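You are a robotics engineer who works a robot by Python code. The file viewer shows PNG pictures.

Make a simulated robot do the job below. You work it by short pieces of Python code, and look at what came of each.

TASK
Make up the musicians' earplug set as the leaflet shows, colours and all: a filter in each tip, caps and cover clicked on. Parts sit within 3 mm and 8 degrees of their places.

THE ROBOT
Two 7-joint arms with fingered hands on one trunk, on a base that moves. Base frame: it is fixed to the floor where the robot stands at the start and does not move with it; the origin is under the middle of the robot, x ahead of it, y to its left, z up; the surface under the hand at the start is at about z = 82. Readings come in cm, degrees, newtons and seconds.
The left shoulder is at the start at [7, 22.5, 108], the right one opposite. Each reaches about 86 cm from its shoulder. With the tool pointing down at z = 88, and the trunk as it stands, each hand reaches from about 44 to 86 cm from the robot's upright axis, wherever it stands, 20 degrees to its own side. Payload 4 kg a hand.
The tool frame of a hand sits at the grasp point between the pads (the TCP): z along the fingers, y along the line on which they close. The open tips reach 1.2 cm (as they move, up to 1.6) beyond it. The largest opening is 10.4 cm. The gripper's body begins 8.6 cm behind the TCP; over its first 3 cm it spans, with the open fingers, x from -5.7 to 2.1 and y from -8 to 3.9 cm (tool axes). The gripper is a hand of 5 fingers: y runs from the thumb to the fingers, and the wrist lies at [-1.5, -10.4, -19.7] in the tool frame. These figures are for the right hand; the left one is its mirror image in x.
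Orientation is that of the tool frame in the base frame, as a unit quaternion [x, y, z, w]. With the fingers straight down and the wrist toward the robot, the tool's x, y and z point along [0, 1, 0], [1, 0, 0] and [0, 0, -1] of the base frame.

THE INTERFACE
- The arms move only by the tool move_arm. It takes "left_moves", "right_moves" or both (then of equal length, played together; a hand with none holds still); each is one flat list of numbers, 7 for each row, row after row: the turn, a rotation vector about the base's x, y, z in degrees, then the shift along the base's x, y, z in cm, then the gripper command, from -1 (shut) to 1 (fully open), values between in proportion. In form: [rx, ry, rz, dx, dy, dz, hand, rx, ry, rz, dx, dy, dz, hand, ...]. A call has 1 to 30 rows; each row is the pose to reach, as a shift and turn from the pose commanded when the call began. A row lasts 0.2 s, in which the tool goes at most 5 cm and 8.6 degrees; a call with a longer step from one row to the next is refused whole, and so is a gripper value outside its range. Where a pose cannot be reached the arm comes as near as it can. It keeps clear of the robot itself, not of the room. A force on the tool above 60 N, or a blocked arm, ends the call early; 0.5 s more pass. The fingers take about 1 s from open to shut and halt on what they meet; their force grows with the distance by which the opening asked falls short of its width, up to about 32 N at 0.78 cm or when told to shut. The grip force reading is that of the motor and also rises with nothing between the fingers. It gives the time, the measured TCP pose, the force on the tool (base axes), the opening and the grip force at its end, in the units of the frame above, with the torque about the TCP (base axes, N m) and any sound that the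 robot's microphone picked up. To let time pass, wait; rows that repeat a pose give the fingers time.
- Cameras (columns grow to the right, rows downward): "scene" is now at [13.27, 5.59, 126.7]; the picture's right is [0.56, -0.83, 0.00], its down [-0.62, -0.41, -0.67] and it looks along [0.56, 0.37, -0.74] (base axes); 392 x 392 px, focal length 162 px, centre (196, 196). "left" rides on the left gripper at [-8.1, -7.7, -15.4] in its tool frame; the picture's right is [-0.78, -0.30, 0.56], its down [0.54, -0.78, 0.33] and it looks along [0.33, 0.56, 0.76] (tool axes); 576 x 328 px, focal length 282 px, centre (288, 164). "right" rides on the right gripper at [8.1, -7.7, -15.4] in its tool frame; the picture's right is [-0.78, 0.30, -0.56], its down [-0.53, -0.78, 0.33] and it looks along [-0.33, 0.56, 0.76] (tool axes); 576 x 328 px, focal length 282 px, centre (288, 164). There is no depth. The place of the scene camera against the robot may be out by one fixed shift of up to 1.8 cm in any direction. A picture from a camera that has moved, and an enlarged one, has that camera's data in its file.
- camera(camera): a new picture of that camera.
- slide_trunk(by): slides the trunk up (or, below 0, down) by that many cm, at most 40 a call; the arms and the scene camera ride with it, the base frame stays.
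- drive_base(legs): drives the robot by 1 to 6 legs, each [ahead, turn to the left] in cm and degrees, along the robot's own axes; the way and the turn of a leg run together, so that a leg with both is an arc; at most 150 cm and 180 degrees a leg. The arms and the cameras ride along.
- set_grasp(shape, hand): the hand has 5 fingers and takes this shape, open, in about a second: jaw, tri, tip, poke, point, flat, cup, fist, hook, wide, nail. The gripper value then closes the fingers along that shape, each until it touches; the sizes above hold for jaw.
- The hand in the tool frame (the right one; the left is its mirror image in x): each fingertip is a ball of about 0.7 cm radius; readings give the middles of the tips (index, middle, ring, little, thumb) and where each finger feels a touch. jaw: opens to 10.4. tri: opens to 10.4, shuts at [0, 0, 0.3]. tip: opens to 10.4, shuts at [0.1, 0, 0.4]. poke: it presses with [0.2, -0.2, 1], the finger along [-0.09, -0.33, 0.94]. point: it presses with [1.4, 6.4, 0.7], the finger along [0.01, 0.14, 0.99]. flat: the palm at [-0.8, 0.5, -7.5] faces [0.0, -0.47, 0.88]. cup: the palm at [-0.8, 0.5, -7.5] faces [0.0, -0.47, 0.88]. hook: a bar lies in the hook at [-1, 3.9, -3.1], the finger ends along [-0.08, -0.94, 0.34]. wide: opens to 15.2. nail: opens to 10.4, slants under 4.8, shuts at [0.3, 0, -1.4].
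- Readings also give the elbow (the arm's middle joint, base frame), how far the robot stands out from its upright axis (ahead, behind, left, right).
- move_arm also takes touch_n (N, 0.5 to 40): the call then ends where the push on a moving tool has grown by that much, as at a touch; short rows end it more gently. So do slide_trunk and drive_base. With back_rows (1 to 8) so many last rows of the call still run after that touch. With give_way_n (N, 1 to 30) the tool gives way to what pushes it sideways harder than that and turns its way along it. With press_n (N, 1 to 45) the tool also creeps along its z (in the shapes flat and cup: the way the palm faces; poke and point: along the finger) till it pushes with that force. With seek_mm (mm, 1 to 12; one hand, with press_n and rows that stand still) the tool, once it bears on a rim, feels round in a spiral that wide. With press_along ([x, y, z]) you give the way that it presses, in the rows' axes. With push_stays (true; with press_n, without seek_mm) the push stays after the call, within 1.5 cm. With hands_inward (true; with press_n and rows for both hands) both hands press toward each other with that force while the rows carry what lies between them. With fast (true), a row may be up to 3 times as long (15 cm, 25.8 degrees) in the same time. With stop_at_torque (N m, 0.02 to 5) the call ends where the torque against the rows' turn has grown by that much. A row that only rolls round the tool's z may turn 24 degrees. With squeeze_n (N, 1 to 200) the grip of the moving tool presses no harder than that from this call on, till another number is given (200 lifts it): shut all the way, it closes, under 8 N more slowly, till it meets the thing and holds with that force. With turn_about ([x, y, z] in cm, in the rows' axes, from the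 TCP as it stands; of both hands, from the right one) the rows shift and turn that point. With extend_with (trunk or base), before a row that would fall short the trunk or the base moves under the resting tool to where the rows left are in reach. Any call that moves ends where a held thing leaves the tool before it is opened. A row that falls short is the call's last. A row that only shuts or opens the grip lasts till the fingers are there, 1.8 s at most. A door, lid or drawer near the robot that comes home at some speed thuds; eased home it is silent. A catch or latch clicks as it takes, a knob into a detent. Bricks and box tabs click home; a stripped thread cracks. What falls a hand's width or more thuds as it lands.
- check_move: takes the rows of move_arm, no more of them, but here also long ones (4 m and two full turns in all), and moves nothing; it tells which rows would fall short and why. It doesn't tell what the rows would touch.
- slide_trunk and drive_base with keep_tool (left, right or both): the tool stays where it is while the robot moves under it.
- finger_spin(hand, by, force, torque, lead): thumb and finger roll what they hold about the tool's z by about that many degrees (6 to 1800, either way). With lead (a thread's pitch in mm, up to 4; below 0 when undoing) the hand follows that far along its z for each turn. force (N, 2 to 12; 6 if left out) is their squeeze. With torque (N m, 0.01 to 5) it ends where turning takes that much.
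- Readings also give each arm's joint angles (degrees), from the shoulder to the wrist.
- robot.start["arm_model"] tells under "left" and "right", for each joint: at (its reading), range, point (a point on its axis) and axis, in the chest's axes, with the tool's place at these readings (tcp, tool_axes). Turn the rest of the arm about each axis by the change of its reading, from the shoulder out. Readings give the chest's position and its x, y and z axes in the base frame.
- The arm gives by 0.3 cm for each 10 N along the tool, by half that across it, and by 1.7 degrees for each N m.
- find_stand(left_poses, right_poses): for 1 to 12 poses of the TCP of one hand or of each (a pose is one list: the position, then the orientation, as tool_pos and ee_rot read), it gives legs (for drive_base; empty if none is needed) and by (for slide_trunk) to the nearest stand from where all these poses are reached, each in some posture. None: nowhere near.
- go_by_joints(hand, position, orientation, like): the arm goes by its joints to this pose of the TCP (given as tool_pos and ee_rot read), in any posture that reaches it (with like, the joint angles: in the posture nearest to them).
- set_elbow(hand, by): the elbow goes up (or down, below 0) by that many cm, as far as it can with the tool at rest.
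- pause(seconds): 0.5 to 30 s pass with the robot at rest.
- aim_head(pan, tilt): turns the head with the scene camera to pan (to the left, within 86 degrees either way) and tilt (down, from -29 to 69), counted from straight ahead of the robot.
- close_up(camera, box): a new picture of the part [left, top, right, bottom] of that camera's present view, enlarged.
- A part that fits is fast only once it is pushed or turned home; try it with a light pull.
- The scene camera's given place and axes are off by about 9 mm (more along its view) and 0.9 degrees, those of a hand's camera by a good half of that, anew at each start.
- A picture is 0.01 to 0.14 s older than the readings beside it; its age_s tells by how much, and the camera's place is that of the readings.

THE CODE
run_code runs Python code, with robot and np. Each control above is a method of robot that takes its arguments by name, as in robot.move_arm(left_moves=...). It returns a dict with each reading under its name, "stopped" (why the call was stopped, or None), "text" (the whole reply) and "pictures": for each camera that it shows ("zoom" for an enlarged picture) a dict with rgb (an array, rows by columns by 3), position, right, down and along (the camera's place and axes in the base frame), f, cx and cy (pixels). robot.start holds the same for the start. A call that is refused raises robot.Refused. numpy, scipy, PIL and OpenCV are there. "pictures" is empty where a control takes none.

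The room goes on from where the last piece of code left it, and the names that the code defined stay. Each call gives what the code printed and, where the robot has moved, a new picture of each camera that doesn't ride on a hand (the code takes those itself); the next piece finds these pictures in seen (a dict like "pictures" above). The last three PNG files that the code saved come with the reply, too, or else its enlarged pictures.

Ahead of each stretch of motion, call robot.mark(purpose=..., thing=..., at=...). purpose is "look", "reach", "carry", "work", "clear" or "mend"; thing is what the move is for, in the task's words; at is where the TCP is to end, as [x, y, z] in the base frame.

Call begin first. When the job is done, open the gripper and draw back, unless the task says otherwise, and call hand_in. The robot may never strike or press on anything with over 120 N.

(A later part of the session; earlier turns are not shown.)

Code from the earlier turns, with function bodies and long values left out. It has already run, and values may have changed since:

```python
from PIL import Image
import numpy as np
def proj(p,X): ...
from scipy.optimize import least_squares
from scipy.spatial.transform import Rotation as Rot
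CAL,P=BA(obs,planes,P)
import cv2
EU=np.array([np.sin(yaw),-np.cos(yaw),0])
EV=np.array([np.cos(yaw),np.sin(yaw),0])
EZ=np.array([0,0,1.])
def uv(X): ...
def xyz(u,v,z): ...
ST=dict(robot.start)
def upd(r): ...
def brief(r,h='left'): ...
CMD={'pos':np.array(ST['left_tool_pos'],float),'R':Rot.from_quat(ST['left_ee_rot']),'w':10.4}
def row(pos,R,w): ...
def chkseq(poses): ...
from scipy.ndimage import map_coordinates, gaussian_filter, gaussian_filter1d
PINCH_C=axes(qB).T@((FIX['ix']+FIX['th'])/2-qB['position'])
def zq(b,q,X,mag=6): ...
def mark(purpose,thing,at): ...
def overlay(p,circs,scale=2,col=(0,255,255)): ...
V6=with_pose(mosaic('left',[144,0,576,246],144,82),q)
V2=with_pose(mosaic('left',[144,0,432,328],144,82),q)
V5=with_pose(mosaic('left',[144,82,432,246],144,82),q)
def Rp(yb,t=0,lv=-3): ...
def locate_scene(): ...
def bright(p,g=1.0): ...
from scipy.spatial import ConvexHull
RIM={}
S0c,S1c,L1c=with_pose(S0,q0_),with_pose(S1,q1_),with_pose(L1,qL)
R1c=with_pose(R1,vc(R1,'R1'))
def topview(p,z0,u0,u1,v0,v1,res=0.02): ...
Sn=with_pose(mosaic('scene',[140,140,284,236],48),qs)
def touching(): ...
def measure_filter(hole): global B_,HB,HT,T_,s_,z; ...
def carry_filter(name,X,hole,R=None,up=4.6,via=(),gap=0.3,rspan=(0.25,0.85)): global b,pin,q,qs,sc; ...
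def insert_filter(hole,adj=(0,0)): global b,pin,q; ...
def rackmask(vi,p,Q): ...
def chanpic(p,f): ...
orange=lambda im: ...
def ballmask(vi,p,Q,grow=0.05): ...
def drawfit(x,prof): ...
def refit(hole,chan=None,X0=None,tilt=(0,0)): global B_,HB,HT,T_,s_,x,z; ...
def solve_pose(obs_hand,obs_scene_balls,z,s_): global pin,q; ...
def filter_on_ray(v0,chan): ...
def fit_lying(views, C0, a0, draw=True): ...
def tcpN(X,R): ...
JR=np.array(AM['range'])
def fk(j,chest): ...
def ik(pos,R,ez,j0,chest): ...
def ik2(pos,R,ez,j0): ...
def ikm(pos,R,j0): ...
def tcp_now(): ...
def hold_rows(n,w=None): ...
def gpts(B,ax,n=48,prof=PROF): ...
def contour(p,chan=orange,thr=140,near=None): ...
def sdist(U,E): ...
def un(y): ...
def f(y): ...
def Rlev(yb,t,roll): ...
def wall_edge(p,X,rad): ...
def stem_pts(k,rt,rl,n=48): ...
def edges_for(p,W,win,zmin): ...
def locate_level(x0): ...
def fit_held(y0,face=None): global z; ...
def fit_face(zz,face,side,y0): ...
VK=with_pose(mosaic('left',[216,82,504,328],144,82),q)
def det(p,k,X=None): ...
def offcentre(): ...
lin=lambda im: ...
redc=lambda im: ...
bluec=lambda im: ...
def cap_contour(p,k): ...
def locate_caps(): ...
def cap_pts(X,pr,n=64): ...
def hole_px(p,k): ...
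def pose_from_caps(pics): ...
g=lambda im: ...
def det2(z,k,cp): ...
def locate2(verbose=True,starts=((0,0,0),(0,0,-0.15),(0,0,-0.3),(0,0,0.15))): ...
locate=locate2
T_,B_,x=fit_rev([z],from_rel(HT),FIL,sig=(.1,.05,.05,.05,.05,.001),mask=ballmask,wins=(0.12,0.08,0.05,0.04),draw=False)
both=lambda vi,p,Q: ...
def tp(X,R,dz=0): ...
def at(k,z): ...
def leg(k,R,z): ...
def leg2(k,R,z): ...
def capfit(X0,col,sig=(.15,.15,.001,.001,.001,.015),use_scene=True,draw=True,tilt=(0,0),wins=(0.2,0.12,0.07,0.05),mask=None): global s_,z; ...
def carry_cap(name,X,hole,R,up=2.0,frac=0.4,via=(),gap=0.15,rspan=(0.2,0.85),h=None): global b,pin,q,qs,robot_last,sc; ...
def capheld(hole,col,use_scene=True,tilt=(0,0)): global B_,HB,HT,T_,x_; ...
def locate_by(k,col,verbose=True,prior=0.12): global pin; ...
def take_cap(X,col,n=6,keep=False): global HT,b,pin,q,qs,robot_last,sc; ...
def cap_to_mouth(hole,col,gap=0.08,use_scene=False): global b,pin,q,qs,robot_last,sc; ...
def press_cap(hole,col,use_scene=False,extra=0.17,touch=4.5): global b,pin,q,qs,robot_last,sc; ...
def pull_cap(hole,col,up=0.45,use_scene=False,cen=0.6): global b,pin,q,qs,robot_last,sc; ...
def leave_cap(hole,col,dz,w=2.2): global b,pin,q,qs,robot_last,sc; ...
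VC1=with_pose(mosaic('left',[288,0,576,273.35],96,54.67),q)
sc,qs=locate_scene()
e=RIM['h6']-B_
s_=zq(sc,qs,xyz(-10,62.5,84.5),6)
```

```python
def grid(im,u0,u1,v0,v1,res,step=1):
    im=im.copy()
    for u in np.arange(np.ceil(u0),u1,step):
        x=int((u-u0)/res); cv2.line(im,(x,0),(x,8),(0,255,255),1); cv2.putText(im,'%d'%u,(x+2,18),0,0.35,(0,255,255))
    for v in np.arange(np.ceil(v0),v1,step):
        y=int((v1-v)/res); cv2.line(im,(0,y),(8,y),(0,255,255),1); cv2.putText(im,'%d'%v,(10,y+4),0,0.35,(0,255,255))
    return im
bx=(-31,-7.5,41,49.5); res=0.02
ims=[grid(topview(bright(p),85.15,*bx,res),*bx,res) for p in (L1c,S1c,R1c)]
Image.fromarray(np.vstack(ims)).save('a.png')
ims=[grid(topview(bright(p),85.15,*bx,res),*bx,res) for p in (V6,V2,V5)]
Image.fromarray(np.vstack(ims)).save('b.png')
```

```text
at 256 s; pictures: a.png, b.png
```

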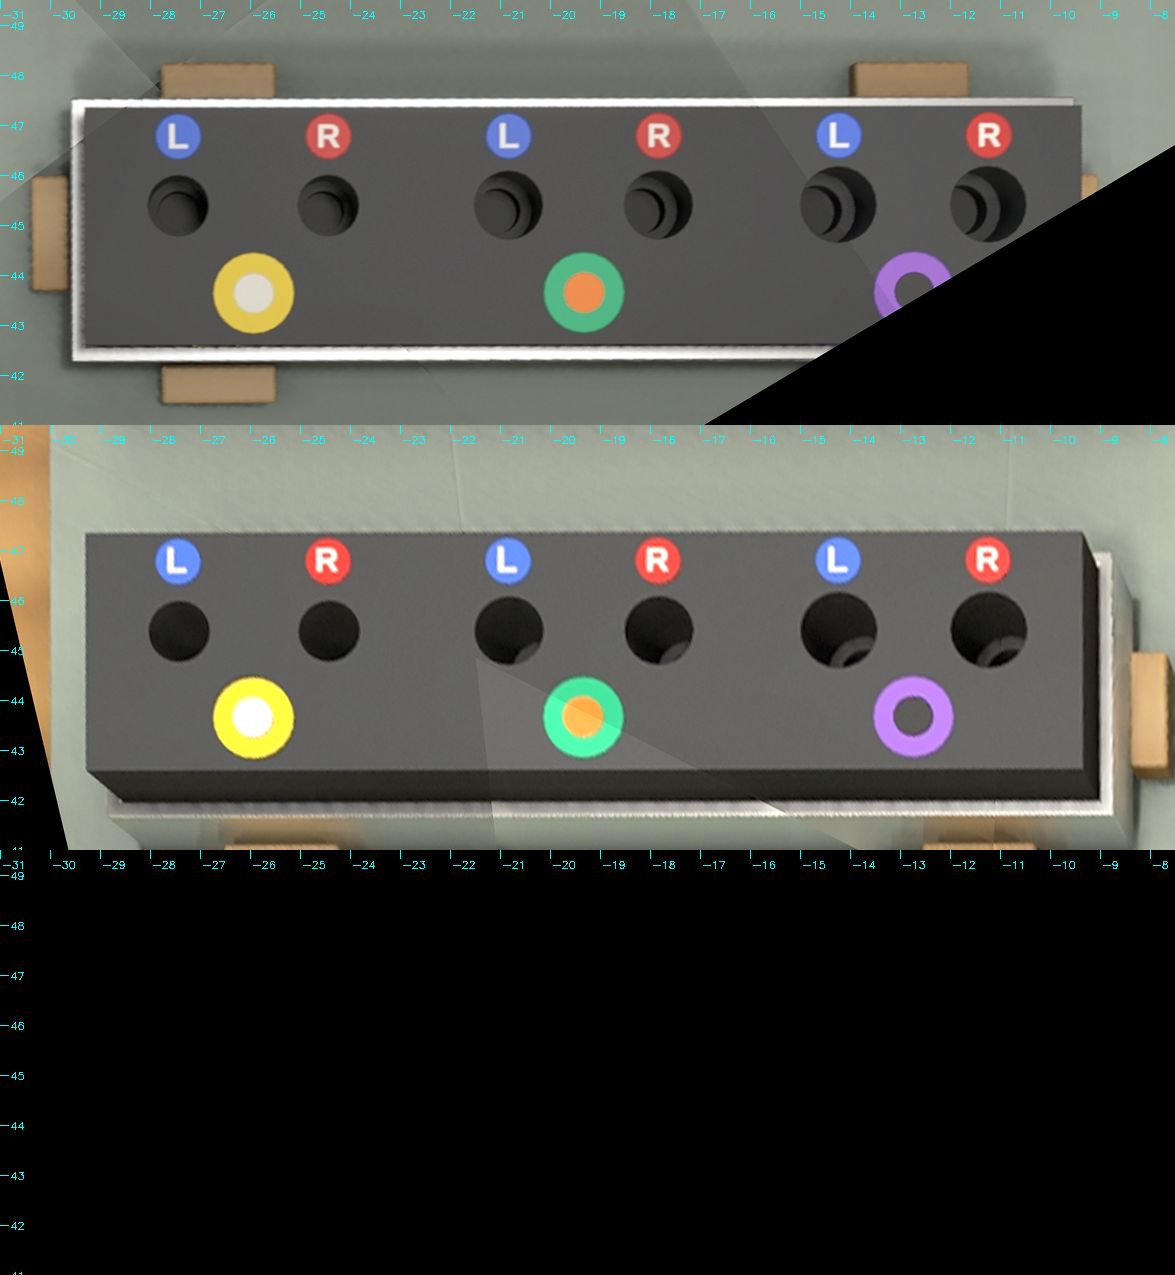

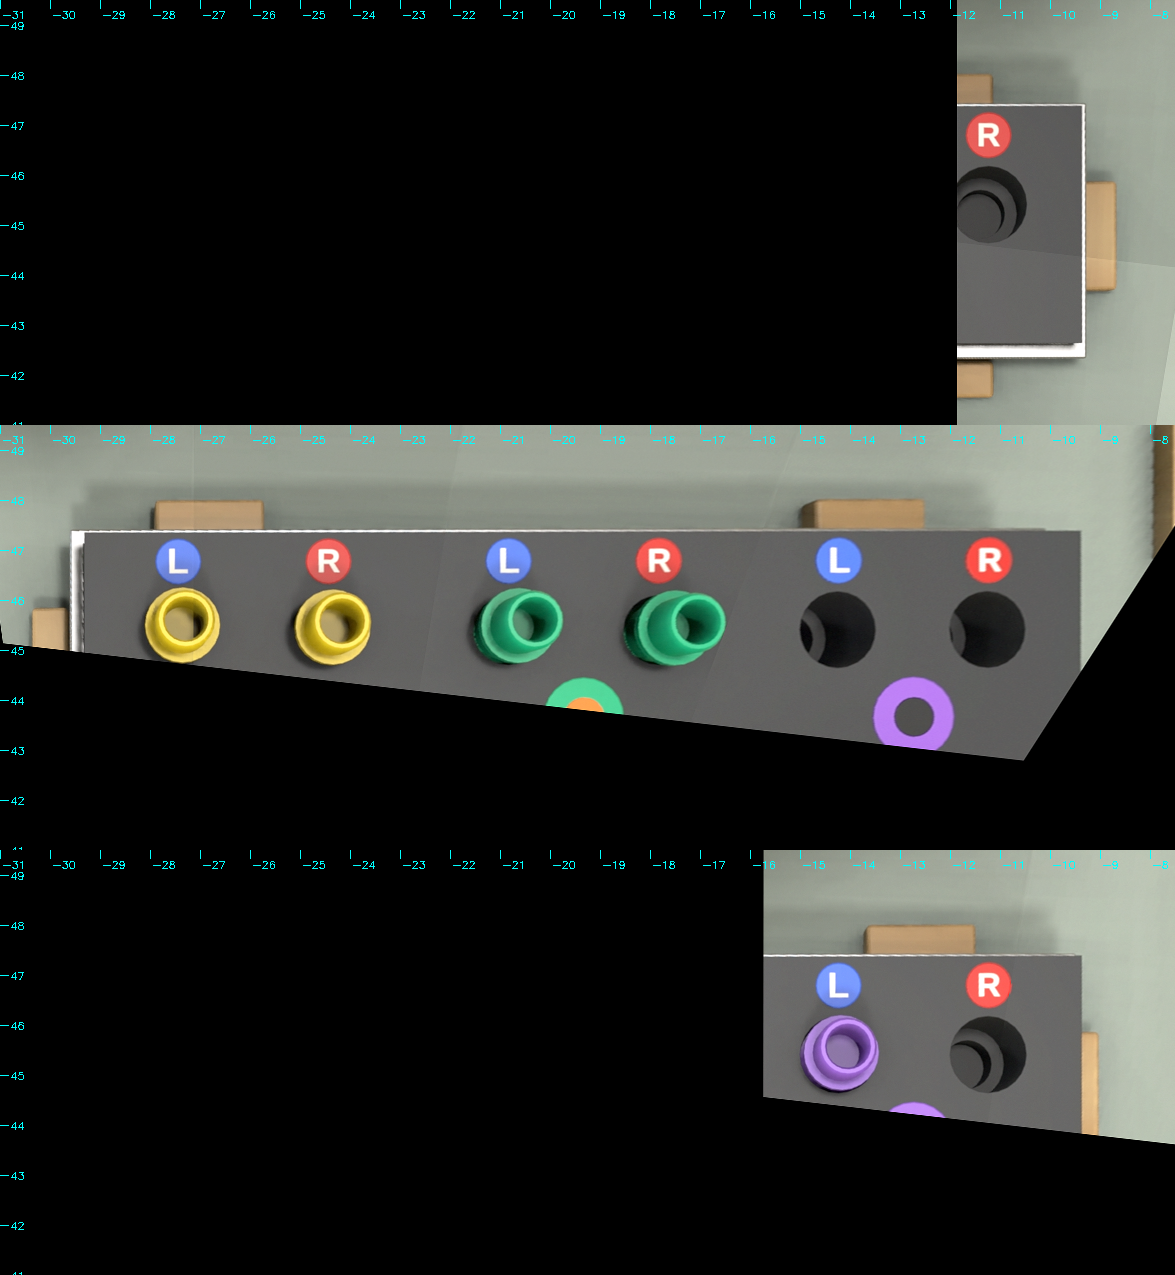

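```python
def rbox(c,ang,L,W,H,z0,r=0.3,rt=0.15,n=6,tilt=(0,0)):
    a=np.radians(ang); e1=np.cos(a)*EU+np.sin(a)*EV; e2=-np.sin(a)*EU+np.cos(a)*EV; pts=[]
    for zz,ins in ((0,0),(H-rt,0),(H-0.3*rt,0.3*rt),(H,rt)):
        for k,(sx,sy) in enumerate(((1,1),(-1,1),(-1,-1),(1,-1))):
            for t in np.linspace(0,np.pi/2,n)+k*np.pi/2:
                rr=max(r-ins,0.02); pts.append([sx*(L/2-ins-rr)+rr*np.cos(t),sy*(W/2-ins-rr)+rr*np.sin(t),zz])
    pts=np.array(pts); Rt=Rot.from_rotvec([np.radians(tilt[0]),np.radians(tilt[1]),0]); pts=Rt.apply(pts)
    return c[0]*EU+c[1]*EV+z0*EZ+pts[:,:1]*e1+pts[:,1:2]*e2+pts[:,2:]*EZ
def drawbox(p,W,crop=True,sc_=1.0,col=(0,255,255)):
    im=bright(p)['rgb'].copy(); im=cv2.resize(im,None,fx=sc_,fy=sc_,interpolation=cv2.INTER_LANCZOS4); U=proj(p,W)*sc_
    Hh=U[ConvexHull(U).vertices]; Hh=np.vstack([Hh,Hh[:1]])
    for a,c in zip(Hh[:-1],Hh[1:]):
        for t in np.linspace(0,1,max(2,int(np.linalg.norm(a-c)/14)),endpoint=False):
            x=a+(c-a)*t
            if abs(x).max()<1e4: cv2.circle(im,(int(x[0]),int(x[1])),1,col,-1)
    if crop:
        l,t=np.maximum(U.min(0)-30,0).astype(int); r_,b_=(U.max(0)+30).astype(int); im=im[t:b_,l:r_]
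    return im
cov=np.array([-10.05,62.65,11.6,20.45,5.25,3.3])
for n in ['S0c','S1c','L1c','R1c','V6','V2','V5','VK','Sn','VC1']:
    p=globals()[n]; U=proj(p,rbox(cov[:2],*cov[2:],83.0)); H_,W_=p['rgb'].shape[:2]
    print(n,np.mean((U[:,0]>0)&(U[:,0]<W_)&(U[:,1]>0)&(U[:,1]<H_)))
Image.fromarray(drawbox(S1c,rbox(cov[:2],*cov[2:],83.0),sc_=1.8)).save('a.png')
Image.fromarray(drawbox(L1c,rbox(cov[:2],*cov[2:],83.0),sc_=1.8)).save('b.png')
Image.fromarray(drawbox(VC1,rbox(cov[:2],*cov[2:],83.0),sc_=0.7)).save('c.png')
```

```text
S0c 1.0
S1c 1.0
L1c 1.0
R1c 0.5
V6 0.5
V2 1.0
V5 0.5
VK 0.5
Sn 1.0
VC1 0.5
at 256 s; pictures: a.png, b.png, c.png
```

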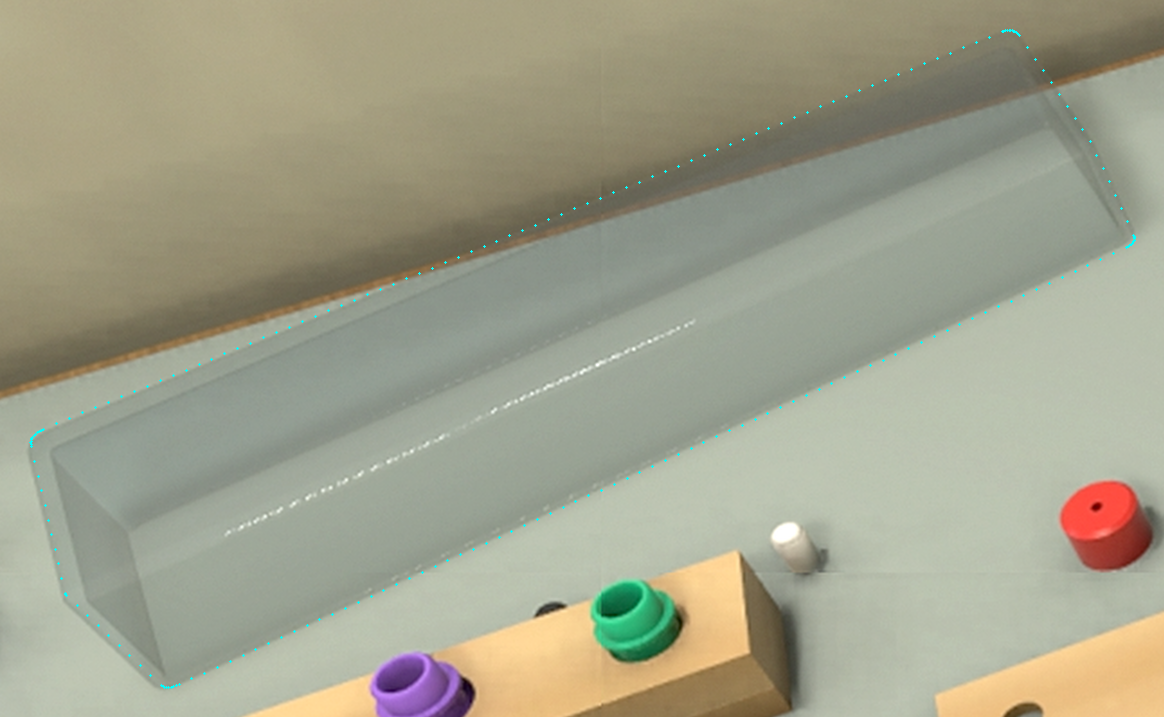

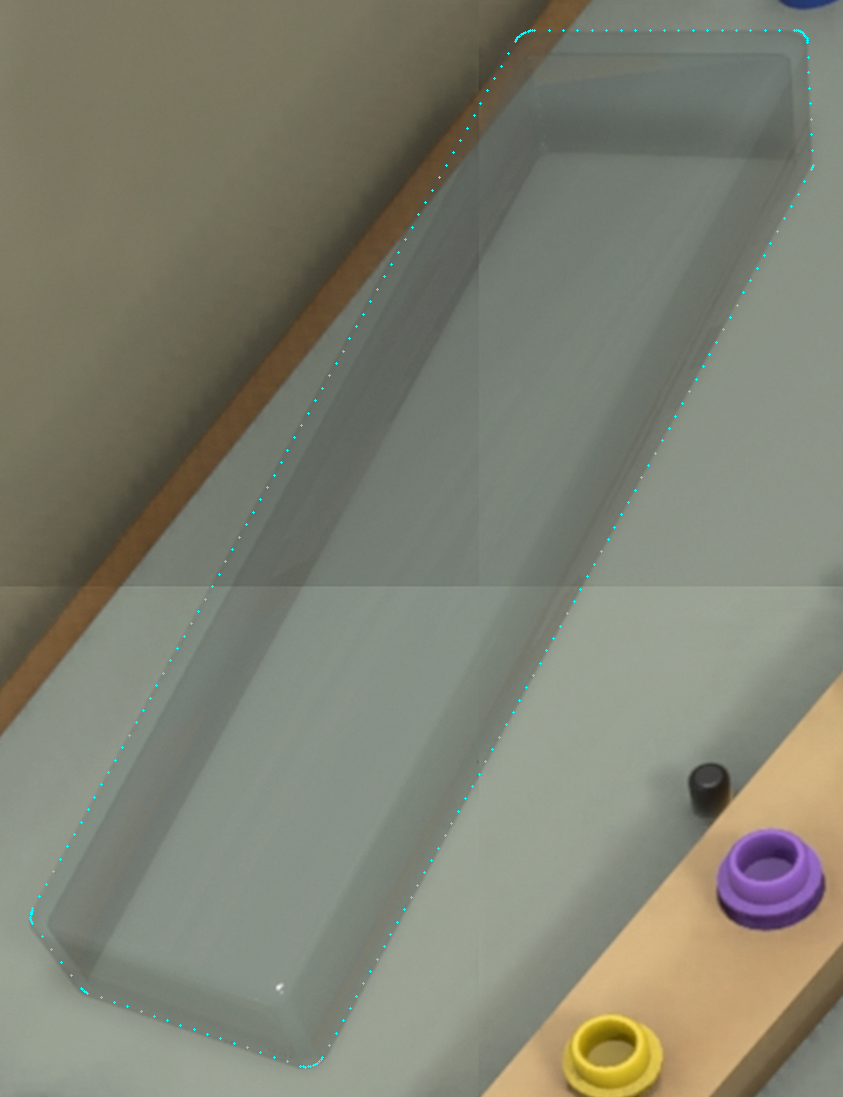

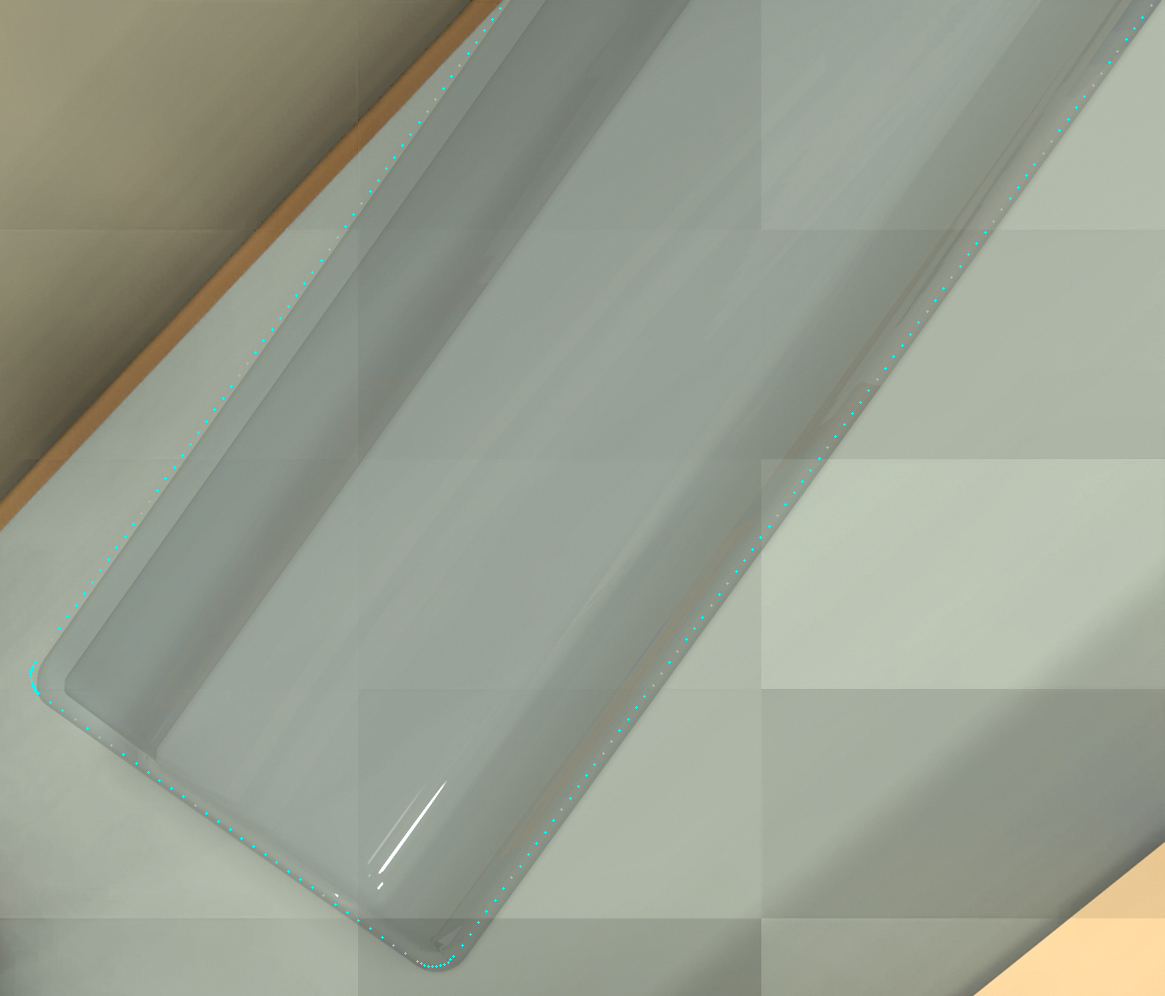

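```python
def boxpts(x): return rbox(x[:2],x[2],x[3],x[4],x[5],x[6],tilt=x[7:9])
def fit_box(views,x0,sig,wins=(0.15,0.1,0.06),mask=None,verbose=True,minstr=0.25,seglen=0.8):
    x0=np.array(x0,float); x=x0.copy(); sig=np.array(sig,float); n=len(x0)
    ims=[gaussian_filter(np.log(p['rgb'].astype(np.float32)+12)*60,(0.8,0.8,0)) for p in views]
    for win in wins:
        data=[]
        for vi,(p,im) in enumerate(zip(views,ims)):
            W=boxpts(x); D=(W-p['position'])@p['along']
            if D.min()<1: continue
            U=proj(p,W); h=ConvexHull(U).vertices; Hh,Ww=im.shape[:2]; A=[];C=[];F=[];NN=[];E=[];S=[]
            for a,c in zip(h,np.roll(h,-1)):
                L3=np.linalg.norm(W[a]-W[c]); Lp=np.linalg.norm(U[a]-U[c])
                if L3<1.0 or Lp<12: continue
                T=(U[c]-U[a])/Lp; N=np.array([T[1],-T[0]]); m=max(1,int(L3/seglen))
                for j in range(m):
                    fr=(j+np.linspace(0.05,0.95,15))/m; Q=proj(p,W[a]+(W[c]-W[a])*fr[:,None]); sc1=p['f']/(D[a]+(D[c]-D[a])*fr[7])
                    if Q[:,0].min()<6 or Q[:,1].min()<6 or Q[:,0].max()>Ww-6 or Q[:,1].max()>Hh-6: continue
                    if mask and not mask(vi,p,Q).all(): continue
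                    ss=np.linspace(-win,win,41)*sc1; G=Q[:,None]+N*ss[None,:,None]-0.5
                    V=np.stack([map_coordinates(im[...,k],[G[...,1],G[...,0]],order=1,mode='nearest') for k in range(3)],-1).mean(0)
                    g=np.linalg.norm(np.gradient(gaussian_filter1d(V,1,axis=0),axis=0),axis=1)/(ss[1]-ss[0]); i=g[1:-1].argmax()+1
                    if g[i]<minstr or i<2 or i>38: continue
                    A.append(a);C.append(c);F.append(fr[7]);NN.append(N);E.append(Q[7]+N*ss[i]);S.append(sc1)
            if A: data.append((p,np.array(A),np.array(C),np.array(F),np.array(NN),np.array(E),np.array(S)))
        def res_(y):
            W=boxpts(y); return [((proj(p,W[a]+(W[c]-W[a])*fr[:,None])-E)*N).sum(1)/S for p,a,c,fr,N,E,S in data]
        f=lambda y:np.r_[np.concatenate(res_(y))/0.025,3*(y-x0)/sig]
        def lossf(zz):
            r=np.empty((3,len(zz))); r[0]=np.log1p(zz); r[1]=1/(1+zz); r[2]=-1/(1+zz)**2
            r[0,-n:]=zz[-n:]; r[1,-n:]=1; r[2,-n:]=0; return r
        x=least_squares(f,x,loss=lossf,f_scale=max(1.0,win/0.06),x_scale=np.minimum(sig,0.05)).x
    if verbose: print('box',np.round(x,3).tolist(),[(len(e),int((abs(e)<0.05).sum()),round(float(np.median(e)),3)) for e in res_(x)])
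    return x
x0=np.r_[cov,83.0,0,0]; sg=[.5,.5,2,.5,.5,.5,.001,.001,.001]
xc=fit_box([S0c,S1c,L1c,R1c,V6,V2,V5,VK,Sn],x0,sg)
for p in (S1c,L1c,V2,VC1,s_): fit_box([p],xc,[.5,.5,2,.001,.001,.001,.001,.001,.001])
Image.fromarray(drawbox(V2,boxpts(xc),sc_=1.0)).save('a.png')
Image.fromarray(drawbox(V6,boxpts(xc),sc_=1.0)).save('b.png')
```

```text
box [-10.076, 62.707, 11.897, 20.61, 5.299, 3.235, 83.0, -0.0, -0.0] [(66, 64, 0.006), (66, 61, 0.011), (66, 62, -0.013), (20, 20, -0.007), (36, 29, 0.004), (65, 59, 0.008), (44, 36, -0.014), (24, 20, -0.041), (66, 62, 0.01)]
box [-10.089, 62.708, 11.924, 20.61, 5.299, 3.235, 83.0, -0.0, -0.0] [(66, 61, 0.009)]
box [-10.055, 62.681, 11.836, 20.61, 5.299, 3.235, 83.0, -0.0, -0.0] [(66, 65, -0.016)]
box [-10.02, 62.738, 11.972, 20.61, 5.299, 3.235, 83.0, -0.0, -0.0] [(65, 59, -0.005)]
box [-10.017, 62.611, 11.801, 20.61, 5.299, 3.235, 83.0, -0.0, -0.0] [(37, 37, -0.008)]
box [-10.072, 62.69, 11.941, 20.61, 5.299, 3.235, 83.0, -0.0, -0.0] [(62, 55, 0.009)]
at 256 s; pictures: a.png, b.png
```

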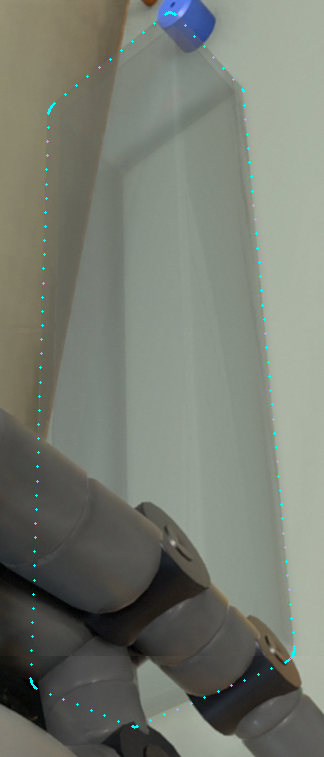

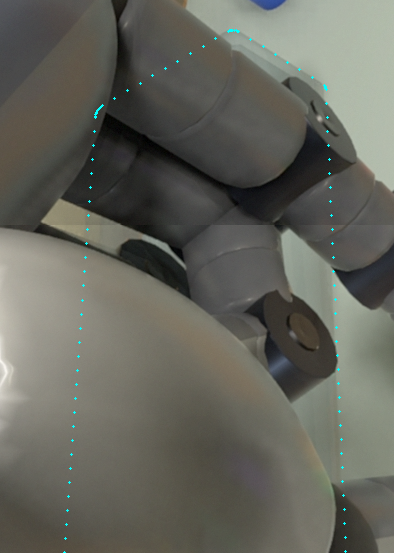

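```python
print(ST['left_joint angles'],ST['left_elbow'],ST['chest position'])
CC=xyz(-10.07,62.70,85.3); CP=xyz(-19.34,45.0,86.55)
for t_ in (0,-8,-15,8):
  for lv in (0,):
    Ra=Rp(11.9,t_,lv); Rb=Rp(0,t_,lv)
    seq=[(CMD['pos']+[0,0,2.5],CMD['R']),(xyz(-10.5,54,91),Rp(-20,t_/2,lv)),(CC+[0,0,4],Ra),(CC,Ra),(CC+[0,0,5],Ra),(CP+[0,0,4],Rb),(CP,Rb),(CP+[0,0,6],Rb)]
    print(t_,lv,chkseq(seq))
print(robot.start['arm_model']['left'])
```

```text
[-5.9, 17.8, 20.2, 138.3, -135.2, 98.4, 160.7] [5.32, 33.33, 85.11] [0.02, -0.05, 116.41]
0 0 left hand would fall short: row 2, 3, 4, 5, 6, 7, 8 (row 2: joint 5, 7 at its end (1 is at the shoulder); short by 1.1 cm and 4.0 degrees; the last pose is in reach with the trunk moved by 10.0 cm; with extend_with the robot looks for a place from which the rows are in reach)

-8 0 left hand would fall short: row 2, 3, 4, 5, 6, 7, 8 (row 2: joint 5, 7 at its end (1 is at the shoulder); short by 0.5 cm and 2.0 degrees; the last pose is in reach with the trunk moved by 10.0 cm; with extend_with the robot looks for a place from which the rows are in reach)

-15 0 left hand would fall short: row 3, 4, 5, 6, 8 (row 3: joint 5, 7 at its end (1 is at the shoulder); short by 8.8 cm and 33.0 degrees; the last pose is in reach with the trunk moved by 10.0 cm; with extend_with the robot looks for a place from which the rows are in reach)

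8 0 left hand would fall short: row 2, 3, 4, 5, 6, 7, 8 (row 2: joint 5, 7 at its end (1 is at the shoulder); short by 1.7 cm and 6.0 degrees; the last pose is in reach with the trunk moved by 10.0 cm; with extend_with the robot looks for a place from which the rows are in reach)

{'at': [1.85, 76.65, 51.04, 112.7, 85.53, -108.03, 12.75], 'range': [[-66.0, 170.0], [-23.0, 147.0], [-147.0, 147.0], [2.0, 144.0], [-164.0, 164.0], [-115.0, 115.0], [-172.0, 172.0]], 'point': [[6.98, 15.48, 0.01], [6.98, 22.48, 0.01], [7.06, 32.11, -2.27], [8.44, 54.94, -6.04], [14.42, 54.8, 2.12], [26.1, 50.37, 19.1], [29.41, 50.37, 14.71]], 'axis': [[0.0, -1.0, -0.0002], [0.9995, 0.0, 0.0325], [-0.0075, -0.973, 0.2306], [0.797, -0.1451, -0.5862], [-0.5542, 0.2099, -0.8055], [-0.177, -0.9753, -0.1323], [-0.6018, 0.0009, 0.7986]], 'slides': [False, False, False, False, False, False, False], 'tcp': [36.54, 48.85, -0.63], 'tool_axes': [[0.0008, 1.0, -0.0005], [1.0, -0.0008, 0.0], [0.0, -0.0005, -1.0]]}
at 256 s; pictures: scene
```

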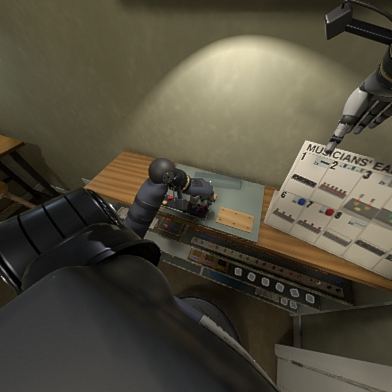

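```python
print(CAL, PINCH_C)
CR={'pos':np.array(ST['right_tool_pos'],float),'R':Rot.from_quat(ST['right_ee_rot']),'w':10.4}
def rrow(p,R,w): return list(np.degrees((R*CR['R'].inv()).as_rotvec()))+list(np.array(p)-CR['pos'])+[float(np.clip(w/5.2-1,-1,1))]
def chkR(poses,left=None):
    rows=[]
    for pos,R in poses: rows+=rrow(pos,R,7)
    kw={'right_moves':[float(v) for v in rows]}
    if left is not None:
        lr=[]
        for pos,R in left: lr+=row(pos,R,2)
        kw['left_moves']=lr
    return robot.check_move(**kw)['text']
LP=(xyz(-38,44,97),Rp(-70,0))
for t_ in (0,10,-10):
    Ra=Rp(11.9,t_,0); Rb=Rp(0,t_,0)
    seq=[(CR['pos'],CR['R']),(xyz(3,55,106),Rp(-8,t_,0)),(CC+[0,0,5],Ra),(CC,Ra),(CC+[0,0,5],Ra),(CP+[0,0,4],Rb),(CP,Rb),(CP+[0,0,6],Rb)]
    print(t_,chkR(seq,[(CMD['pos']+[0,0,3],CMD['R'])]+[LP]*7))
```

```text
{'scene': array([-0.52,  0.4 , -0.57, -0.81,  0.25, -0.11, -0.49, -0.18,  0.14]), 'left': array([ 0.73,  0.89,  0.97, -0.12,  0.39, -0.26,  0.  ,  0.  ,  0.  ]), 'right': array([-0.22, -0.19, -0.19,  0.01, -0.14,  0.25,  0.  ,  0.  ,  0.  ])} [-0.78  2.86 18.06]
0 right hand would fall short: row 3, 4, 5, 6, 7, 8 (row 3: the arm would meet the robot's body; short by 7.4 cm and 7.0 degrees; no clear posture reaches the last pose from here; with extend_with the robot looks for a place from which the rows are in reach)
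left fingertips at the last pose, as now bent (base frame): [[28.0, 50.1, 96.9], [27.0, 52.6, 102.1], [28.0, 53.9, 102.7], [28.7, 54.7, 103.4], [25.5, 52.9, 96.8]]
right fingertips at the last pose, as now bent (base frame): [[39.8, 37.3, 92.2], [40.5, 35.8, 92.1], [41.2, 34.2, 92.5], [41.5, 32.7, 94.4], [29.2, 32.4, 92.3]]
10 right hand would fall short: row 3, 4, 5, 6, 7, 8 (row 3: the arm would meet the robot's body; short by 3.7 cm and 3.0 degrees; no clear posture reaches the last pose from here; it does with the tool turned by [12.0, 27.0, 4.0] degrees about the base axes; with extend_with the robot looks for a place from which the rows are in reach)
left fingertips at the last pose, as now bent (base frame): [[28.0, 50.1, 96.9], [27.0, 52.6, 102.1], [28.0, 53.9, 102.7], [28.7, 54.7, 103.4], [25.5, 52.9, 96.8]]
right fingertips at the last pose, as now bent (base frame): [[39.8, 37.3, 92.3], [40.5, 35.8, 91.9], [41.1, 34.2, 92.0], [41.6, 32.5, 93.7], [29.1, 32.4, 92.3]]
-10 right hand would fall short: row 3, 4, 5, 6, 7, 8 (row 3: the arm would meet the robot's body; short by 12.4 cm and 11.0 degrees; no clear posture reaches the last pose from here; with extend_with the robot looks for a place from which the rows are in reach)
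left fingertips at the last pose, as now bent (base frame): [[28.0, 50.1, 96.9], [27.0, 52.6, 102.1], [28.0, 53.9, 102.7], [28.7, 54.7, 103.4], [25.5, 52.9, 96.8]]
right fingertips at the last pose, as now bent (base frame): [[39.8, 37.3, 92.1], [40.5, 35.7, 92.3], [41.1, 34.2, 93.0], [41.4, 33.1, 95.1], [29.2, 32.4, 92.3]]
at 256 s; pictures: scene
```

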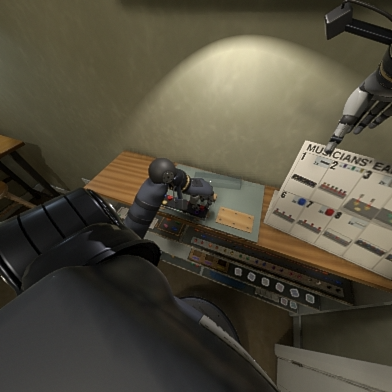

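```python
jn=np.array(ST['left_joint angles'])
chest=np.array(ST['chest position'],float)
p_,R_,_=fk(jn,chest); print(p_,ST['left_tool_pos'])
for cz in (116.4,121.4,126.4):
  chest=np.array([0.02,-0.05,cz])
  for t_ in (0,-10,-20):
    for nm,X,R in (('pick',CC,Rp(11.9,t_,0)),('over',CP+[0,0,4],Rp(0,t_,0)),('place',CP,Rp(0,t_,0))):
        out=[]
        for j0 in ([20,50,-20,110,60,-70,0],[0,20,20,130,45,-98,-20],[10,80,-20,120,-76,42,154],[-30,120,-30,120,-70,-40,100]):
            j,e,el=ikm(X,R,np.array(j0,float)); m_=np.minimum(j-JR[:,0],JR[:,1]-j).min()
            out.append('%s e%.1f m%d'%(np.round(j).astype(int).tolist(),e,m_))
        print(cz,t_,nm,' | '.join(out))
```

```text
[38.07 27.   86.89] [37.97, 27.08, 86.87]
116.4 0 pick [29, 44, -29, 110, 20, -94, 63] e0.0 m20 | [20, 8, 4, 110, -11, -98, 24] e0.0 m17 | [96, 58, -119, 110, 45, -69, 102] e0.0 m28 | [-60, 139, 26, 110, 51, -51, 120] e0.0 m5
116.4 0 over [-54, 81, 41, 144, 45, -75, 74] e2.1 m0 | [-11, 43, 19, 144, 34, -103, 41] e2.1 m0 | [-21, 136, -19, 144, 26, -39, 129] e2.1 m0 | [122, 99, -135, 144, 45, -74, 74] e2.1 m0
116.4 0 place [59, 94, -88, 144, 30, -67, 89] e1.1 m0 | [-12, 19, 21, 144, 17, -101, 19] e1.1 m0 | [-35, 135, -15, 144, 11, -48, 143] e1.1 m0 | [-35, 135, -15, 144, 11, -48, 143] e1.1 m0
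116.4 -10 pick [19, 40, -15, 112, 20, -88, 59] e0.0 m27 | [18, 5, 11, 112, -4, -93, 24] e0.0 m22 | [39, 61, -49, 112, 32, -76, 83] e0.0 m31 | [-57, 137, 19, 112, 40, -42, 133] e0.0 m9
116.4 -10 over [-43, 61, 37, 144, 47, -73, 59] e1.5 m0 | [-11, 26, 32, 144, 38, -103, 27] e1.5 m0 | [-16, 135, -31, 144, 0, -31, 151] e1.5 m0 | [79, 105, -99, 144, 44, -54, 78] e1.4 m0
116.4 -10 place [-25, 31, 27, 144, 33, -86, 34] e0.3 m0 | [-9, 4, 35, 144, 23, -102, 6] e0.3 m0 | [-25, 126, -27, 144, -2, -43, 146] e0.3 m0 | [-19, 119, -29, 144, 4, -43, 135] e0.3 m0
116.4 -20 pick [11, 35, -4, 114, 22, -80, 56] e0.0 m30 | [16, 3, 19, 114, 4, -89, 22] e0.0 m25 | [38, 67, -53, 114, 34, -62, 91] e0.0 m30 | [-55, 135, 12, 114, 22, -34, 153] e0.0 m11
116.4 -20 over [-21, 27, 39, 144, 48, -90, 31] e0.3 m0 | [-10, 14, 42, 144, 43, -103, 19] e0.3 m0 | [-4, 126, -44, 144, -12, -27, 155] e0.3 m0 | [2, 123, -47, 144, -4, -27, 144] e0.3 m0
116.4 -20 place [-26, 23, 35, 142, 43, -82, 28] e0.0 m2 | [-9, 2, 43, 142, 35, -100, 6] e0.0 m2 | [-13, 119, -41, 142, -17, -34, 155] e0.0 m2 | [-12, 119, -41, 142, -15, -34, 153] e0.0 m2
121.4 0 pick [21, 38, -25, 106, 12, -89, 59] e0.0 m26 | [16, 6, 5, 106, -12, -89, 25] e0.0 m26 | [47, 56, -65, 106, 28, -80, 84] e0.0 m35 | [-66, 146, 20, 106, 45, -46, 132] e0.0 m0
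121.4 0 over [40, 93, -72, 144, 26, -66, 93] e0.7 m0 | [-13, 13, 22, 144, 13, -100, 14] e0.7 m0 | [-39, 135, -14, 144, 8, -51, 146] e0.7 m0 | [-39, 134, -14, 144, 9, -51, 144] e0.7 m0
121.4 0 place [-3, 89, -37, 141, 15, -66, 97] e0.0 m2 | [-15, 0, 25, 141, 7, -90, 2] e0.0 m2 | [-50, 126, -7, 141, 5, -59, 141] e0.0 m2 | [-17, 88, -23, 141, 15, -67, 96] e0.0 m2
121.4 -10 pick [13, 35, -13, 108, 14, -81, 57] e0.0 m33 | [13, 3, 13, 108, -5, -84, 22] e0.0 m25 | [36, 59, -53, 108, 27, -70, 85] e0.0 m35 | [-65, 140, 18, 108, 31, -41, 143] e0.0 m0
121.4 -10 over [-25, 27, 26, 144, 31, -85, 32] e0.0 m0 | [-10, 2, 35, 144, 22, -99, 4] e0.0 m0 | [-27, 123, -26, 144, -3, -45, 145] e0.0 m0 | [-25, 120, -27, 144, 0, -45, 140] e0.0 m0
121.4 -10 place [-43, 54, 18, 140, 25, -63, 61] e0.0 m4 | [-15, -2, 34, 140, 20, -90, 1] e0.0 m4 | [-33, 109, -21, 140, -1, -48, 132] e0.0 m4 | [-33, 109, -21, 140, -1, -48, 132] e0.0 m4
121.4 -20 pick [7, 30, -3, 109, 18, -73, 52] e0.0 m34 | [12, 0, 20, 109, 4, -80, 19] e0.0 m22 | [33, 64, -53, 109, 28, -57, 93] e0.0 m34 | [-65, 136, 15, 109, 13, -36, 161] e0.0 m0
121.4 -20 over [-28, 23, 34, 141, 42, -79, 27] e0.0 m3 | [-10, 1, 43, 141, 35, -98, 4] e0.0 m3 | [-15, 117, -40, 141, -16, -35, 153] e0.0 m3 | [-15, 117, -40, 141, -17, -35, 153] e0.0 m3
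121.4 -20 place [-32, 23, 29, 136, 39, -70, 26] e0.0 m7 | [-14, -3, 41, 136, 33, -89, 0] e0.0 m7 | [-18, 107, -38, 136, -16, -37, 145] e0.0 m7 | [-23, 109, -35, 136, -18, -38, 148] e0.0 m7
126.4 0 pick [16, 32, -21, 101, 5, -82, 56] e0.0 m32 | [12, 4, 6, 101, -14, -80, 26] e0.0 m26 | [43, 54, -67, 101, 24, -74, 87] e0.0 m40 | [-66, 147, 13, 105, 38, -37, 140] e3.7 m0
126.4 0 over [-9, 87, -32, 140, 14, -66, 96] e0.0 m3 | [-16, -1, 25, 140, 6, -88, 2] e0.0 m3 | [-54, 125, -5, 140, 4, -60, 141] e0.0 m3 | [-16, 86, -26, 140, 14, -67, 95] e0.0 m3
126.4 0 place [-26, 71, -15, 135, 8, -67, 83] e0.0 m9 | [-19, -4, 25, 135, 5, -79, -1] e0.0 m9 | [-9, 80, -36, 135, 7, -65, 95] e0.0 m9 | [-13, 79, -32, 135, 8, -65, 93] e0.0 m9
126.4 -10 pick [9, 30, -12, 103, 9, -74, 54] e0.0 m41 | [10, 0, 15, 103, -6, -75, 21] e0.0 m23 | [34, 57, -57, 103, 22, -64, 88] e0.0 m41 | [-66, 147, 9, 106, 22, -33, 160] e3.0 m0
126.4 -10 over [-2, 96, -46, 138, 6, -49, 113] e0.0 m5 | [-16, -2, 34, 138, 20, -87, 0] e0.0 m5 | [-34, 105, -19, 138, -1, -49, 128] e0.0 m5 | [-34, 105, -19, 138, -1, -49, 128] e0.0 m5
126.4 -10 place [-10, 89, -41, 133, 1, -49, 112] e0.0 m10 | [-18, -5, 33, 133, 20, -79, -4] e0.0 m10 | [-9, 89, -42, 133, 1, -49, 112] e0.0 m10 | [-23, 88, -28, 133, 1, -49, 110] e0.0 m10
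126.4 -20 pick [4, 28, -4, 103, 15, -65, 52] e0.0 m40 | [9, -3, 22, 103, 4, -71, 17] e0.0 m20 | [30, 61, -56, 103, 22, -52, 96] e0.0 m40 | [-66, 145, 8, 106, 11, -31, 172] e3.2 m0
126.4 -20 over [-33, 23, 28, 135, 39, -67, 27] e0.0 m8 | [-15, -3, 41, 135, 33, -87, -1] e0.0 m8 | [-19, 104, -38, 135, -15, -37, 143] e0.0 m8 | [-25, 106, -34, 135, -18, -38, 147] e0.0 m8
126.4 -20 place [-46, 47, 16, 130, 28, -44, 55] e0.0 m14 | [-17, -6, 40, 130, 33, -80, -6] e0.0 m14 | [-16, 94, -41, 130, -15, -37, 134] e0.0 m14 | [-30, 95, -28, 130, -17, -37, 137] e0.0 m14
at 256 s; pictures: none, as the robot has not moved
```

```python
chest=np.array([0.02,-0.05,127.4])
hand=np.array([[x,y,z] for x in(-2.4,5.8) for y in(-6.8,7.4) for z in(-12.9,1.1)]+[[-10.5,-9.5,-17],[-6,-6,-14]])
for goal,like in (((-12,50,96),[-5,0,20,125,5,-85,10]),((-11,55,95),[0,2,15,115,-5,-82,18]),((-10,60,93),[10,4,8,105,-12,-80,24]),((-11,55,95),[5,35,-15,115,10,-85,55])):
    j1,e,el=ikm(xyz(*goal),Rp(6,0,0),np.array(like,float)); out=[]
    for t in np.linspace(0,1,21):
        p,R,pts=fk(jn+(j1-jn)*t,chest); H_=np.array([uv(p+R.apply(h)) for h in hand]); out.append(np.r_[uv(p),H_.min(0),H_.max(0)])
    out=np.array(out); print(goal,np.round(j1).tolist(),'elbow',np.round(el),'hand min',out[:,3:6].min(0),'max',out[:,6:].max(0)); print(np.round(out[::2,:3]).astype(int).tolist())
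    line_=np.array([xyz(*o[:3]) for o in out]); a,c=line_[0],line_[-1]; tt=np.clip((line_-a)@(c-a)/((c-a)@(c-a)),0,1); print('max off line',np.linalg.norm(line_-a-tt[:,None]*(c-a),axis=1).max())
print(uv(ST['right_tool_pos']),uv(ST['right_elbow']))
```

```text
(-12, 50, 96) [1.0, -1.0, 9.0, 136.0, -12.0, -101.0, 12.0] elbow [10. 22. 94.] hand min [-29.14  30.05  94.9 ] max [  6.38  66.26 136.87]
[[-11, 45, 98], [-4, 48, 104], [0, 50, 112], [0, 52, 121], [-5, 54, 127], [-11, 56, 129], [-17, 59, 126], [-20, 61, 119], [-20, 60, 110], [-17, 57, 102], [-12, 50, 96]]
max off line 33.23410986226959
(-11, 55, 95) [8.0, 2.0, 8.0, 125.0, -11.0, -98.0, 15.0] elbow [13. 24. 95.] hand min [-27.74  30.36  93.9 ] max [  6.34  70.57 135.76]
[[-11, 45, 98], [-4, 49, 104], [0, 51, 112], [0, 53, 120], [-4, 56, 126], [-10, 59, 128], [-16, 62, 125], [-19, 65, 119], [-19, 65, 110], [-16, 61, 101], [-11, 55, 95]]
max off line 32.959641755601716
(-10, 60, 93) [13.0, 5.0, 6.0, 114.0, -9.0, -92.0, 18.0] elbow [16. 26. 96.] hand min [-25.77  30.61  91.9 ] max [  6.39  74.99 133.7 ]
[[-11, 45, 98], [-4, 49, 103], [0, 52, 110], [0, 54, 118], [-3, 58, 124], [-9, 62, 126], [-14, 66, 124], [-17, 69, 117], [-17, 69, 108], [-14, 66, 99], [-10, 60, 93]]
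max off line 32.09508744524396
(-11, 55, 95) [10.0, 38.0, -14.0, 125.0, 12.0, -97.0, 53.0] elbow [ 13.  42. 102.] hand min [-20.49  30.29  93.9 ] max [  8.8   71.32 135.68]
[[-11, 45, 98], [-4, 48, 104], [2, 48, 111], [3, 49, 119], [2, 51, 125], [-1, 55, 128], [-4, 60, 126], [-6, 64, 120], [-8, 65, 112], [-9, 62, 102], [-11, 55, 95]]
max off line 33.268840610511866
[ 16.06  52.88 116.2 ] [ 38.06  26.33 125.81]
at 256 s; pictures: none, as the robot has not moved
```

```python
mark('clear','red cap',CMD['pos']+[0,0,11])
r=upd(robot.slide_trunk(by=11,keep_tool='right')); brief(r); print(r['chest position'],r['right_tool_pos'],r['left_joint angles'])
CMD['pos']=np.array(r['left_tool_pos'],float)
sc,qs=locate_scene()
s_=zq(sc,qs,xyz(-16,52,85),6); Image.fromarray(overlay(bright(s_),[])).save('b.png')
b,q,pin=locate(); Image.fromarray(overlay(bright(b),[])).save('a.png')
```

```text
t 258.1 stop None uvz [-11.15  45.37  97.84] F [0.0, -0.2, -0.4] M [-0.02, 0.01, -0.01] w 2.34 g 0.0
[0.01, -0.03, 127.48] [55.17, 4.6, 116.11] [-5.9, 17.5, 20.2, 138.4, -135.4, 98.6, 160.5]
scene marks 12 [ 0.   -0.01  0.   -0.02 -0.02  0.02]
marks ['R2', 'L3', 'R3', 'ringP', 'b1', 'b2', 'r3', 'b3', 'r4', 'b4', 'b5', 'r6', 'b6'] rms px 0.42 corr [-0.05  0.13  0.  ] [ 0.02 -0.02 -0.  ] pinch uvz [-11.15  45.41  97.38]
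at 258 s; pictures: scene, b.png, a.png
```

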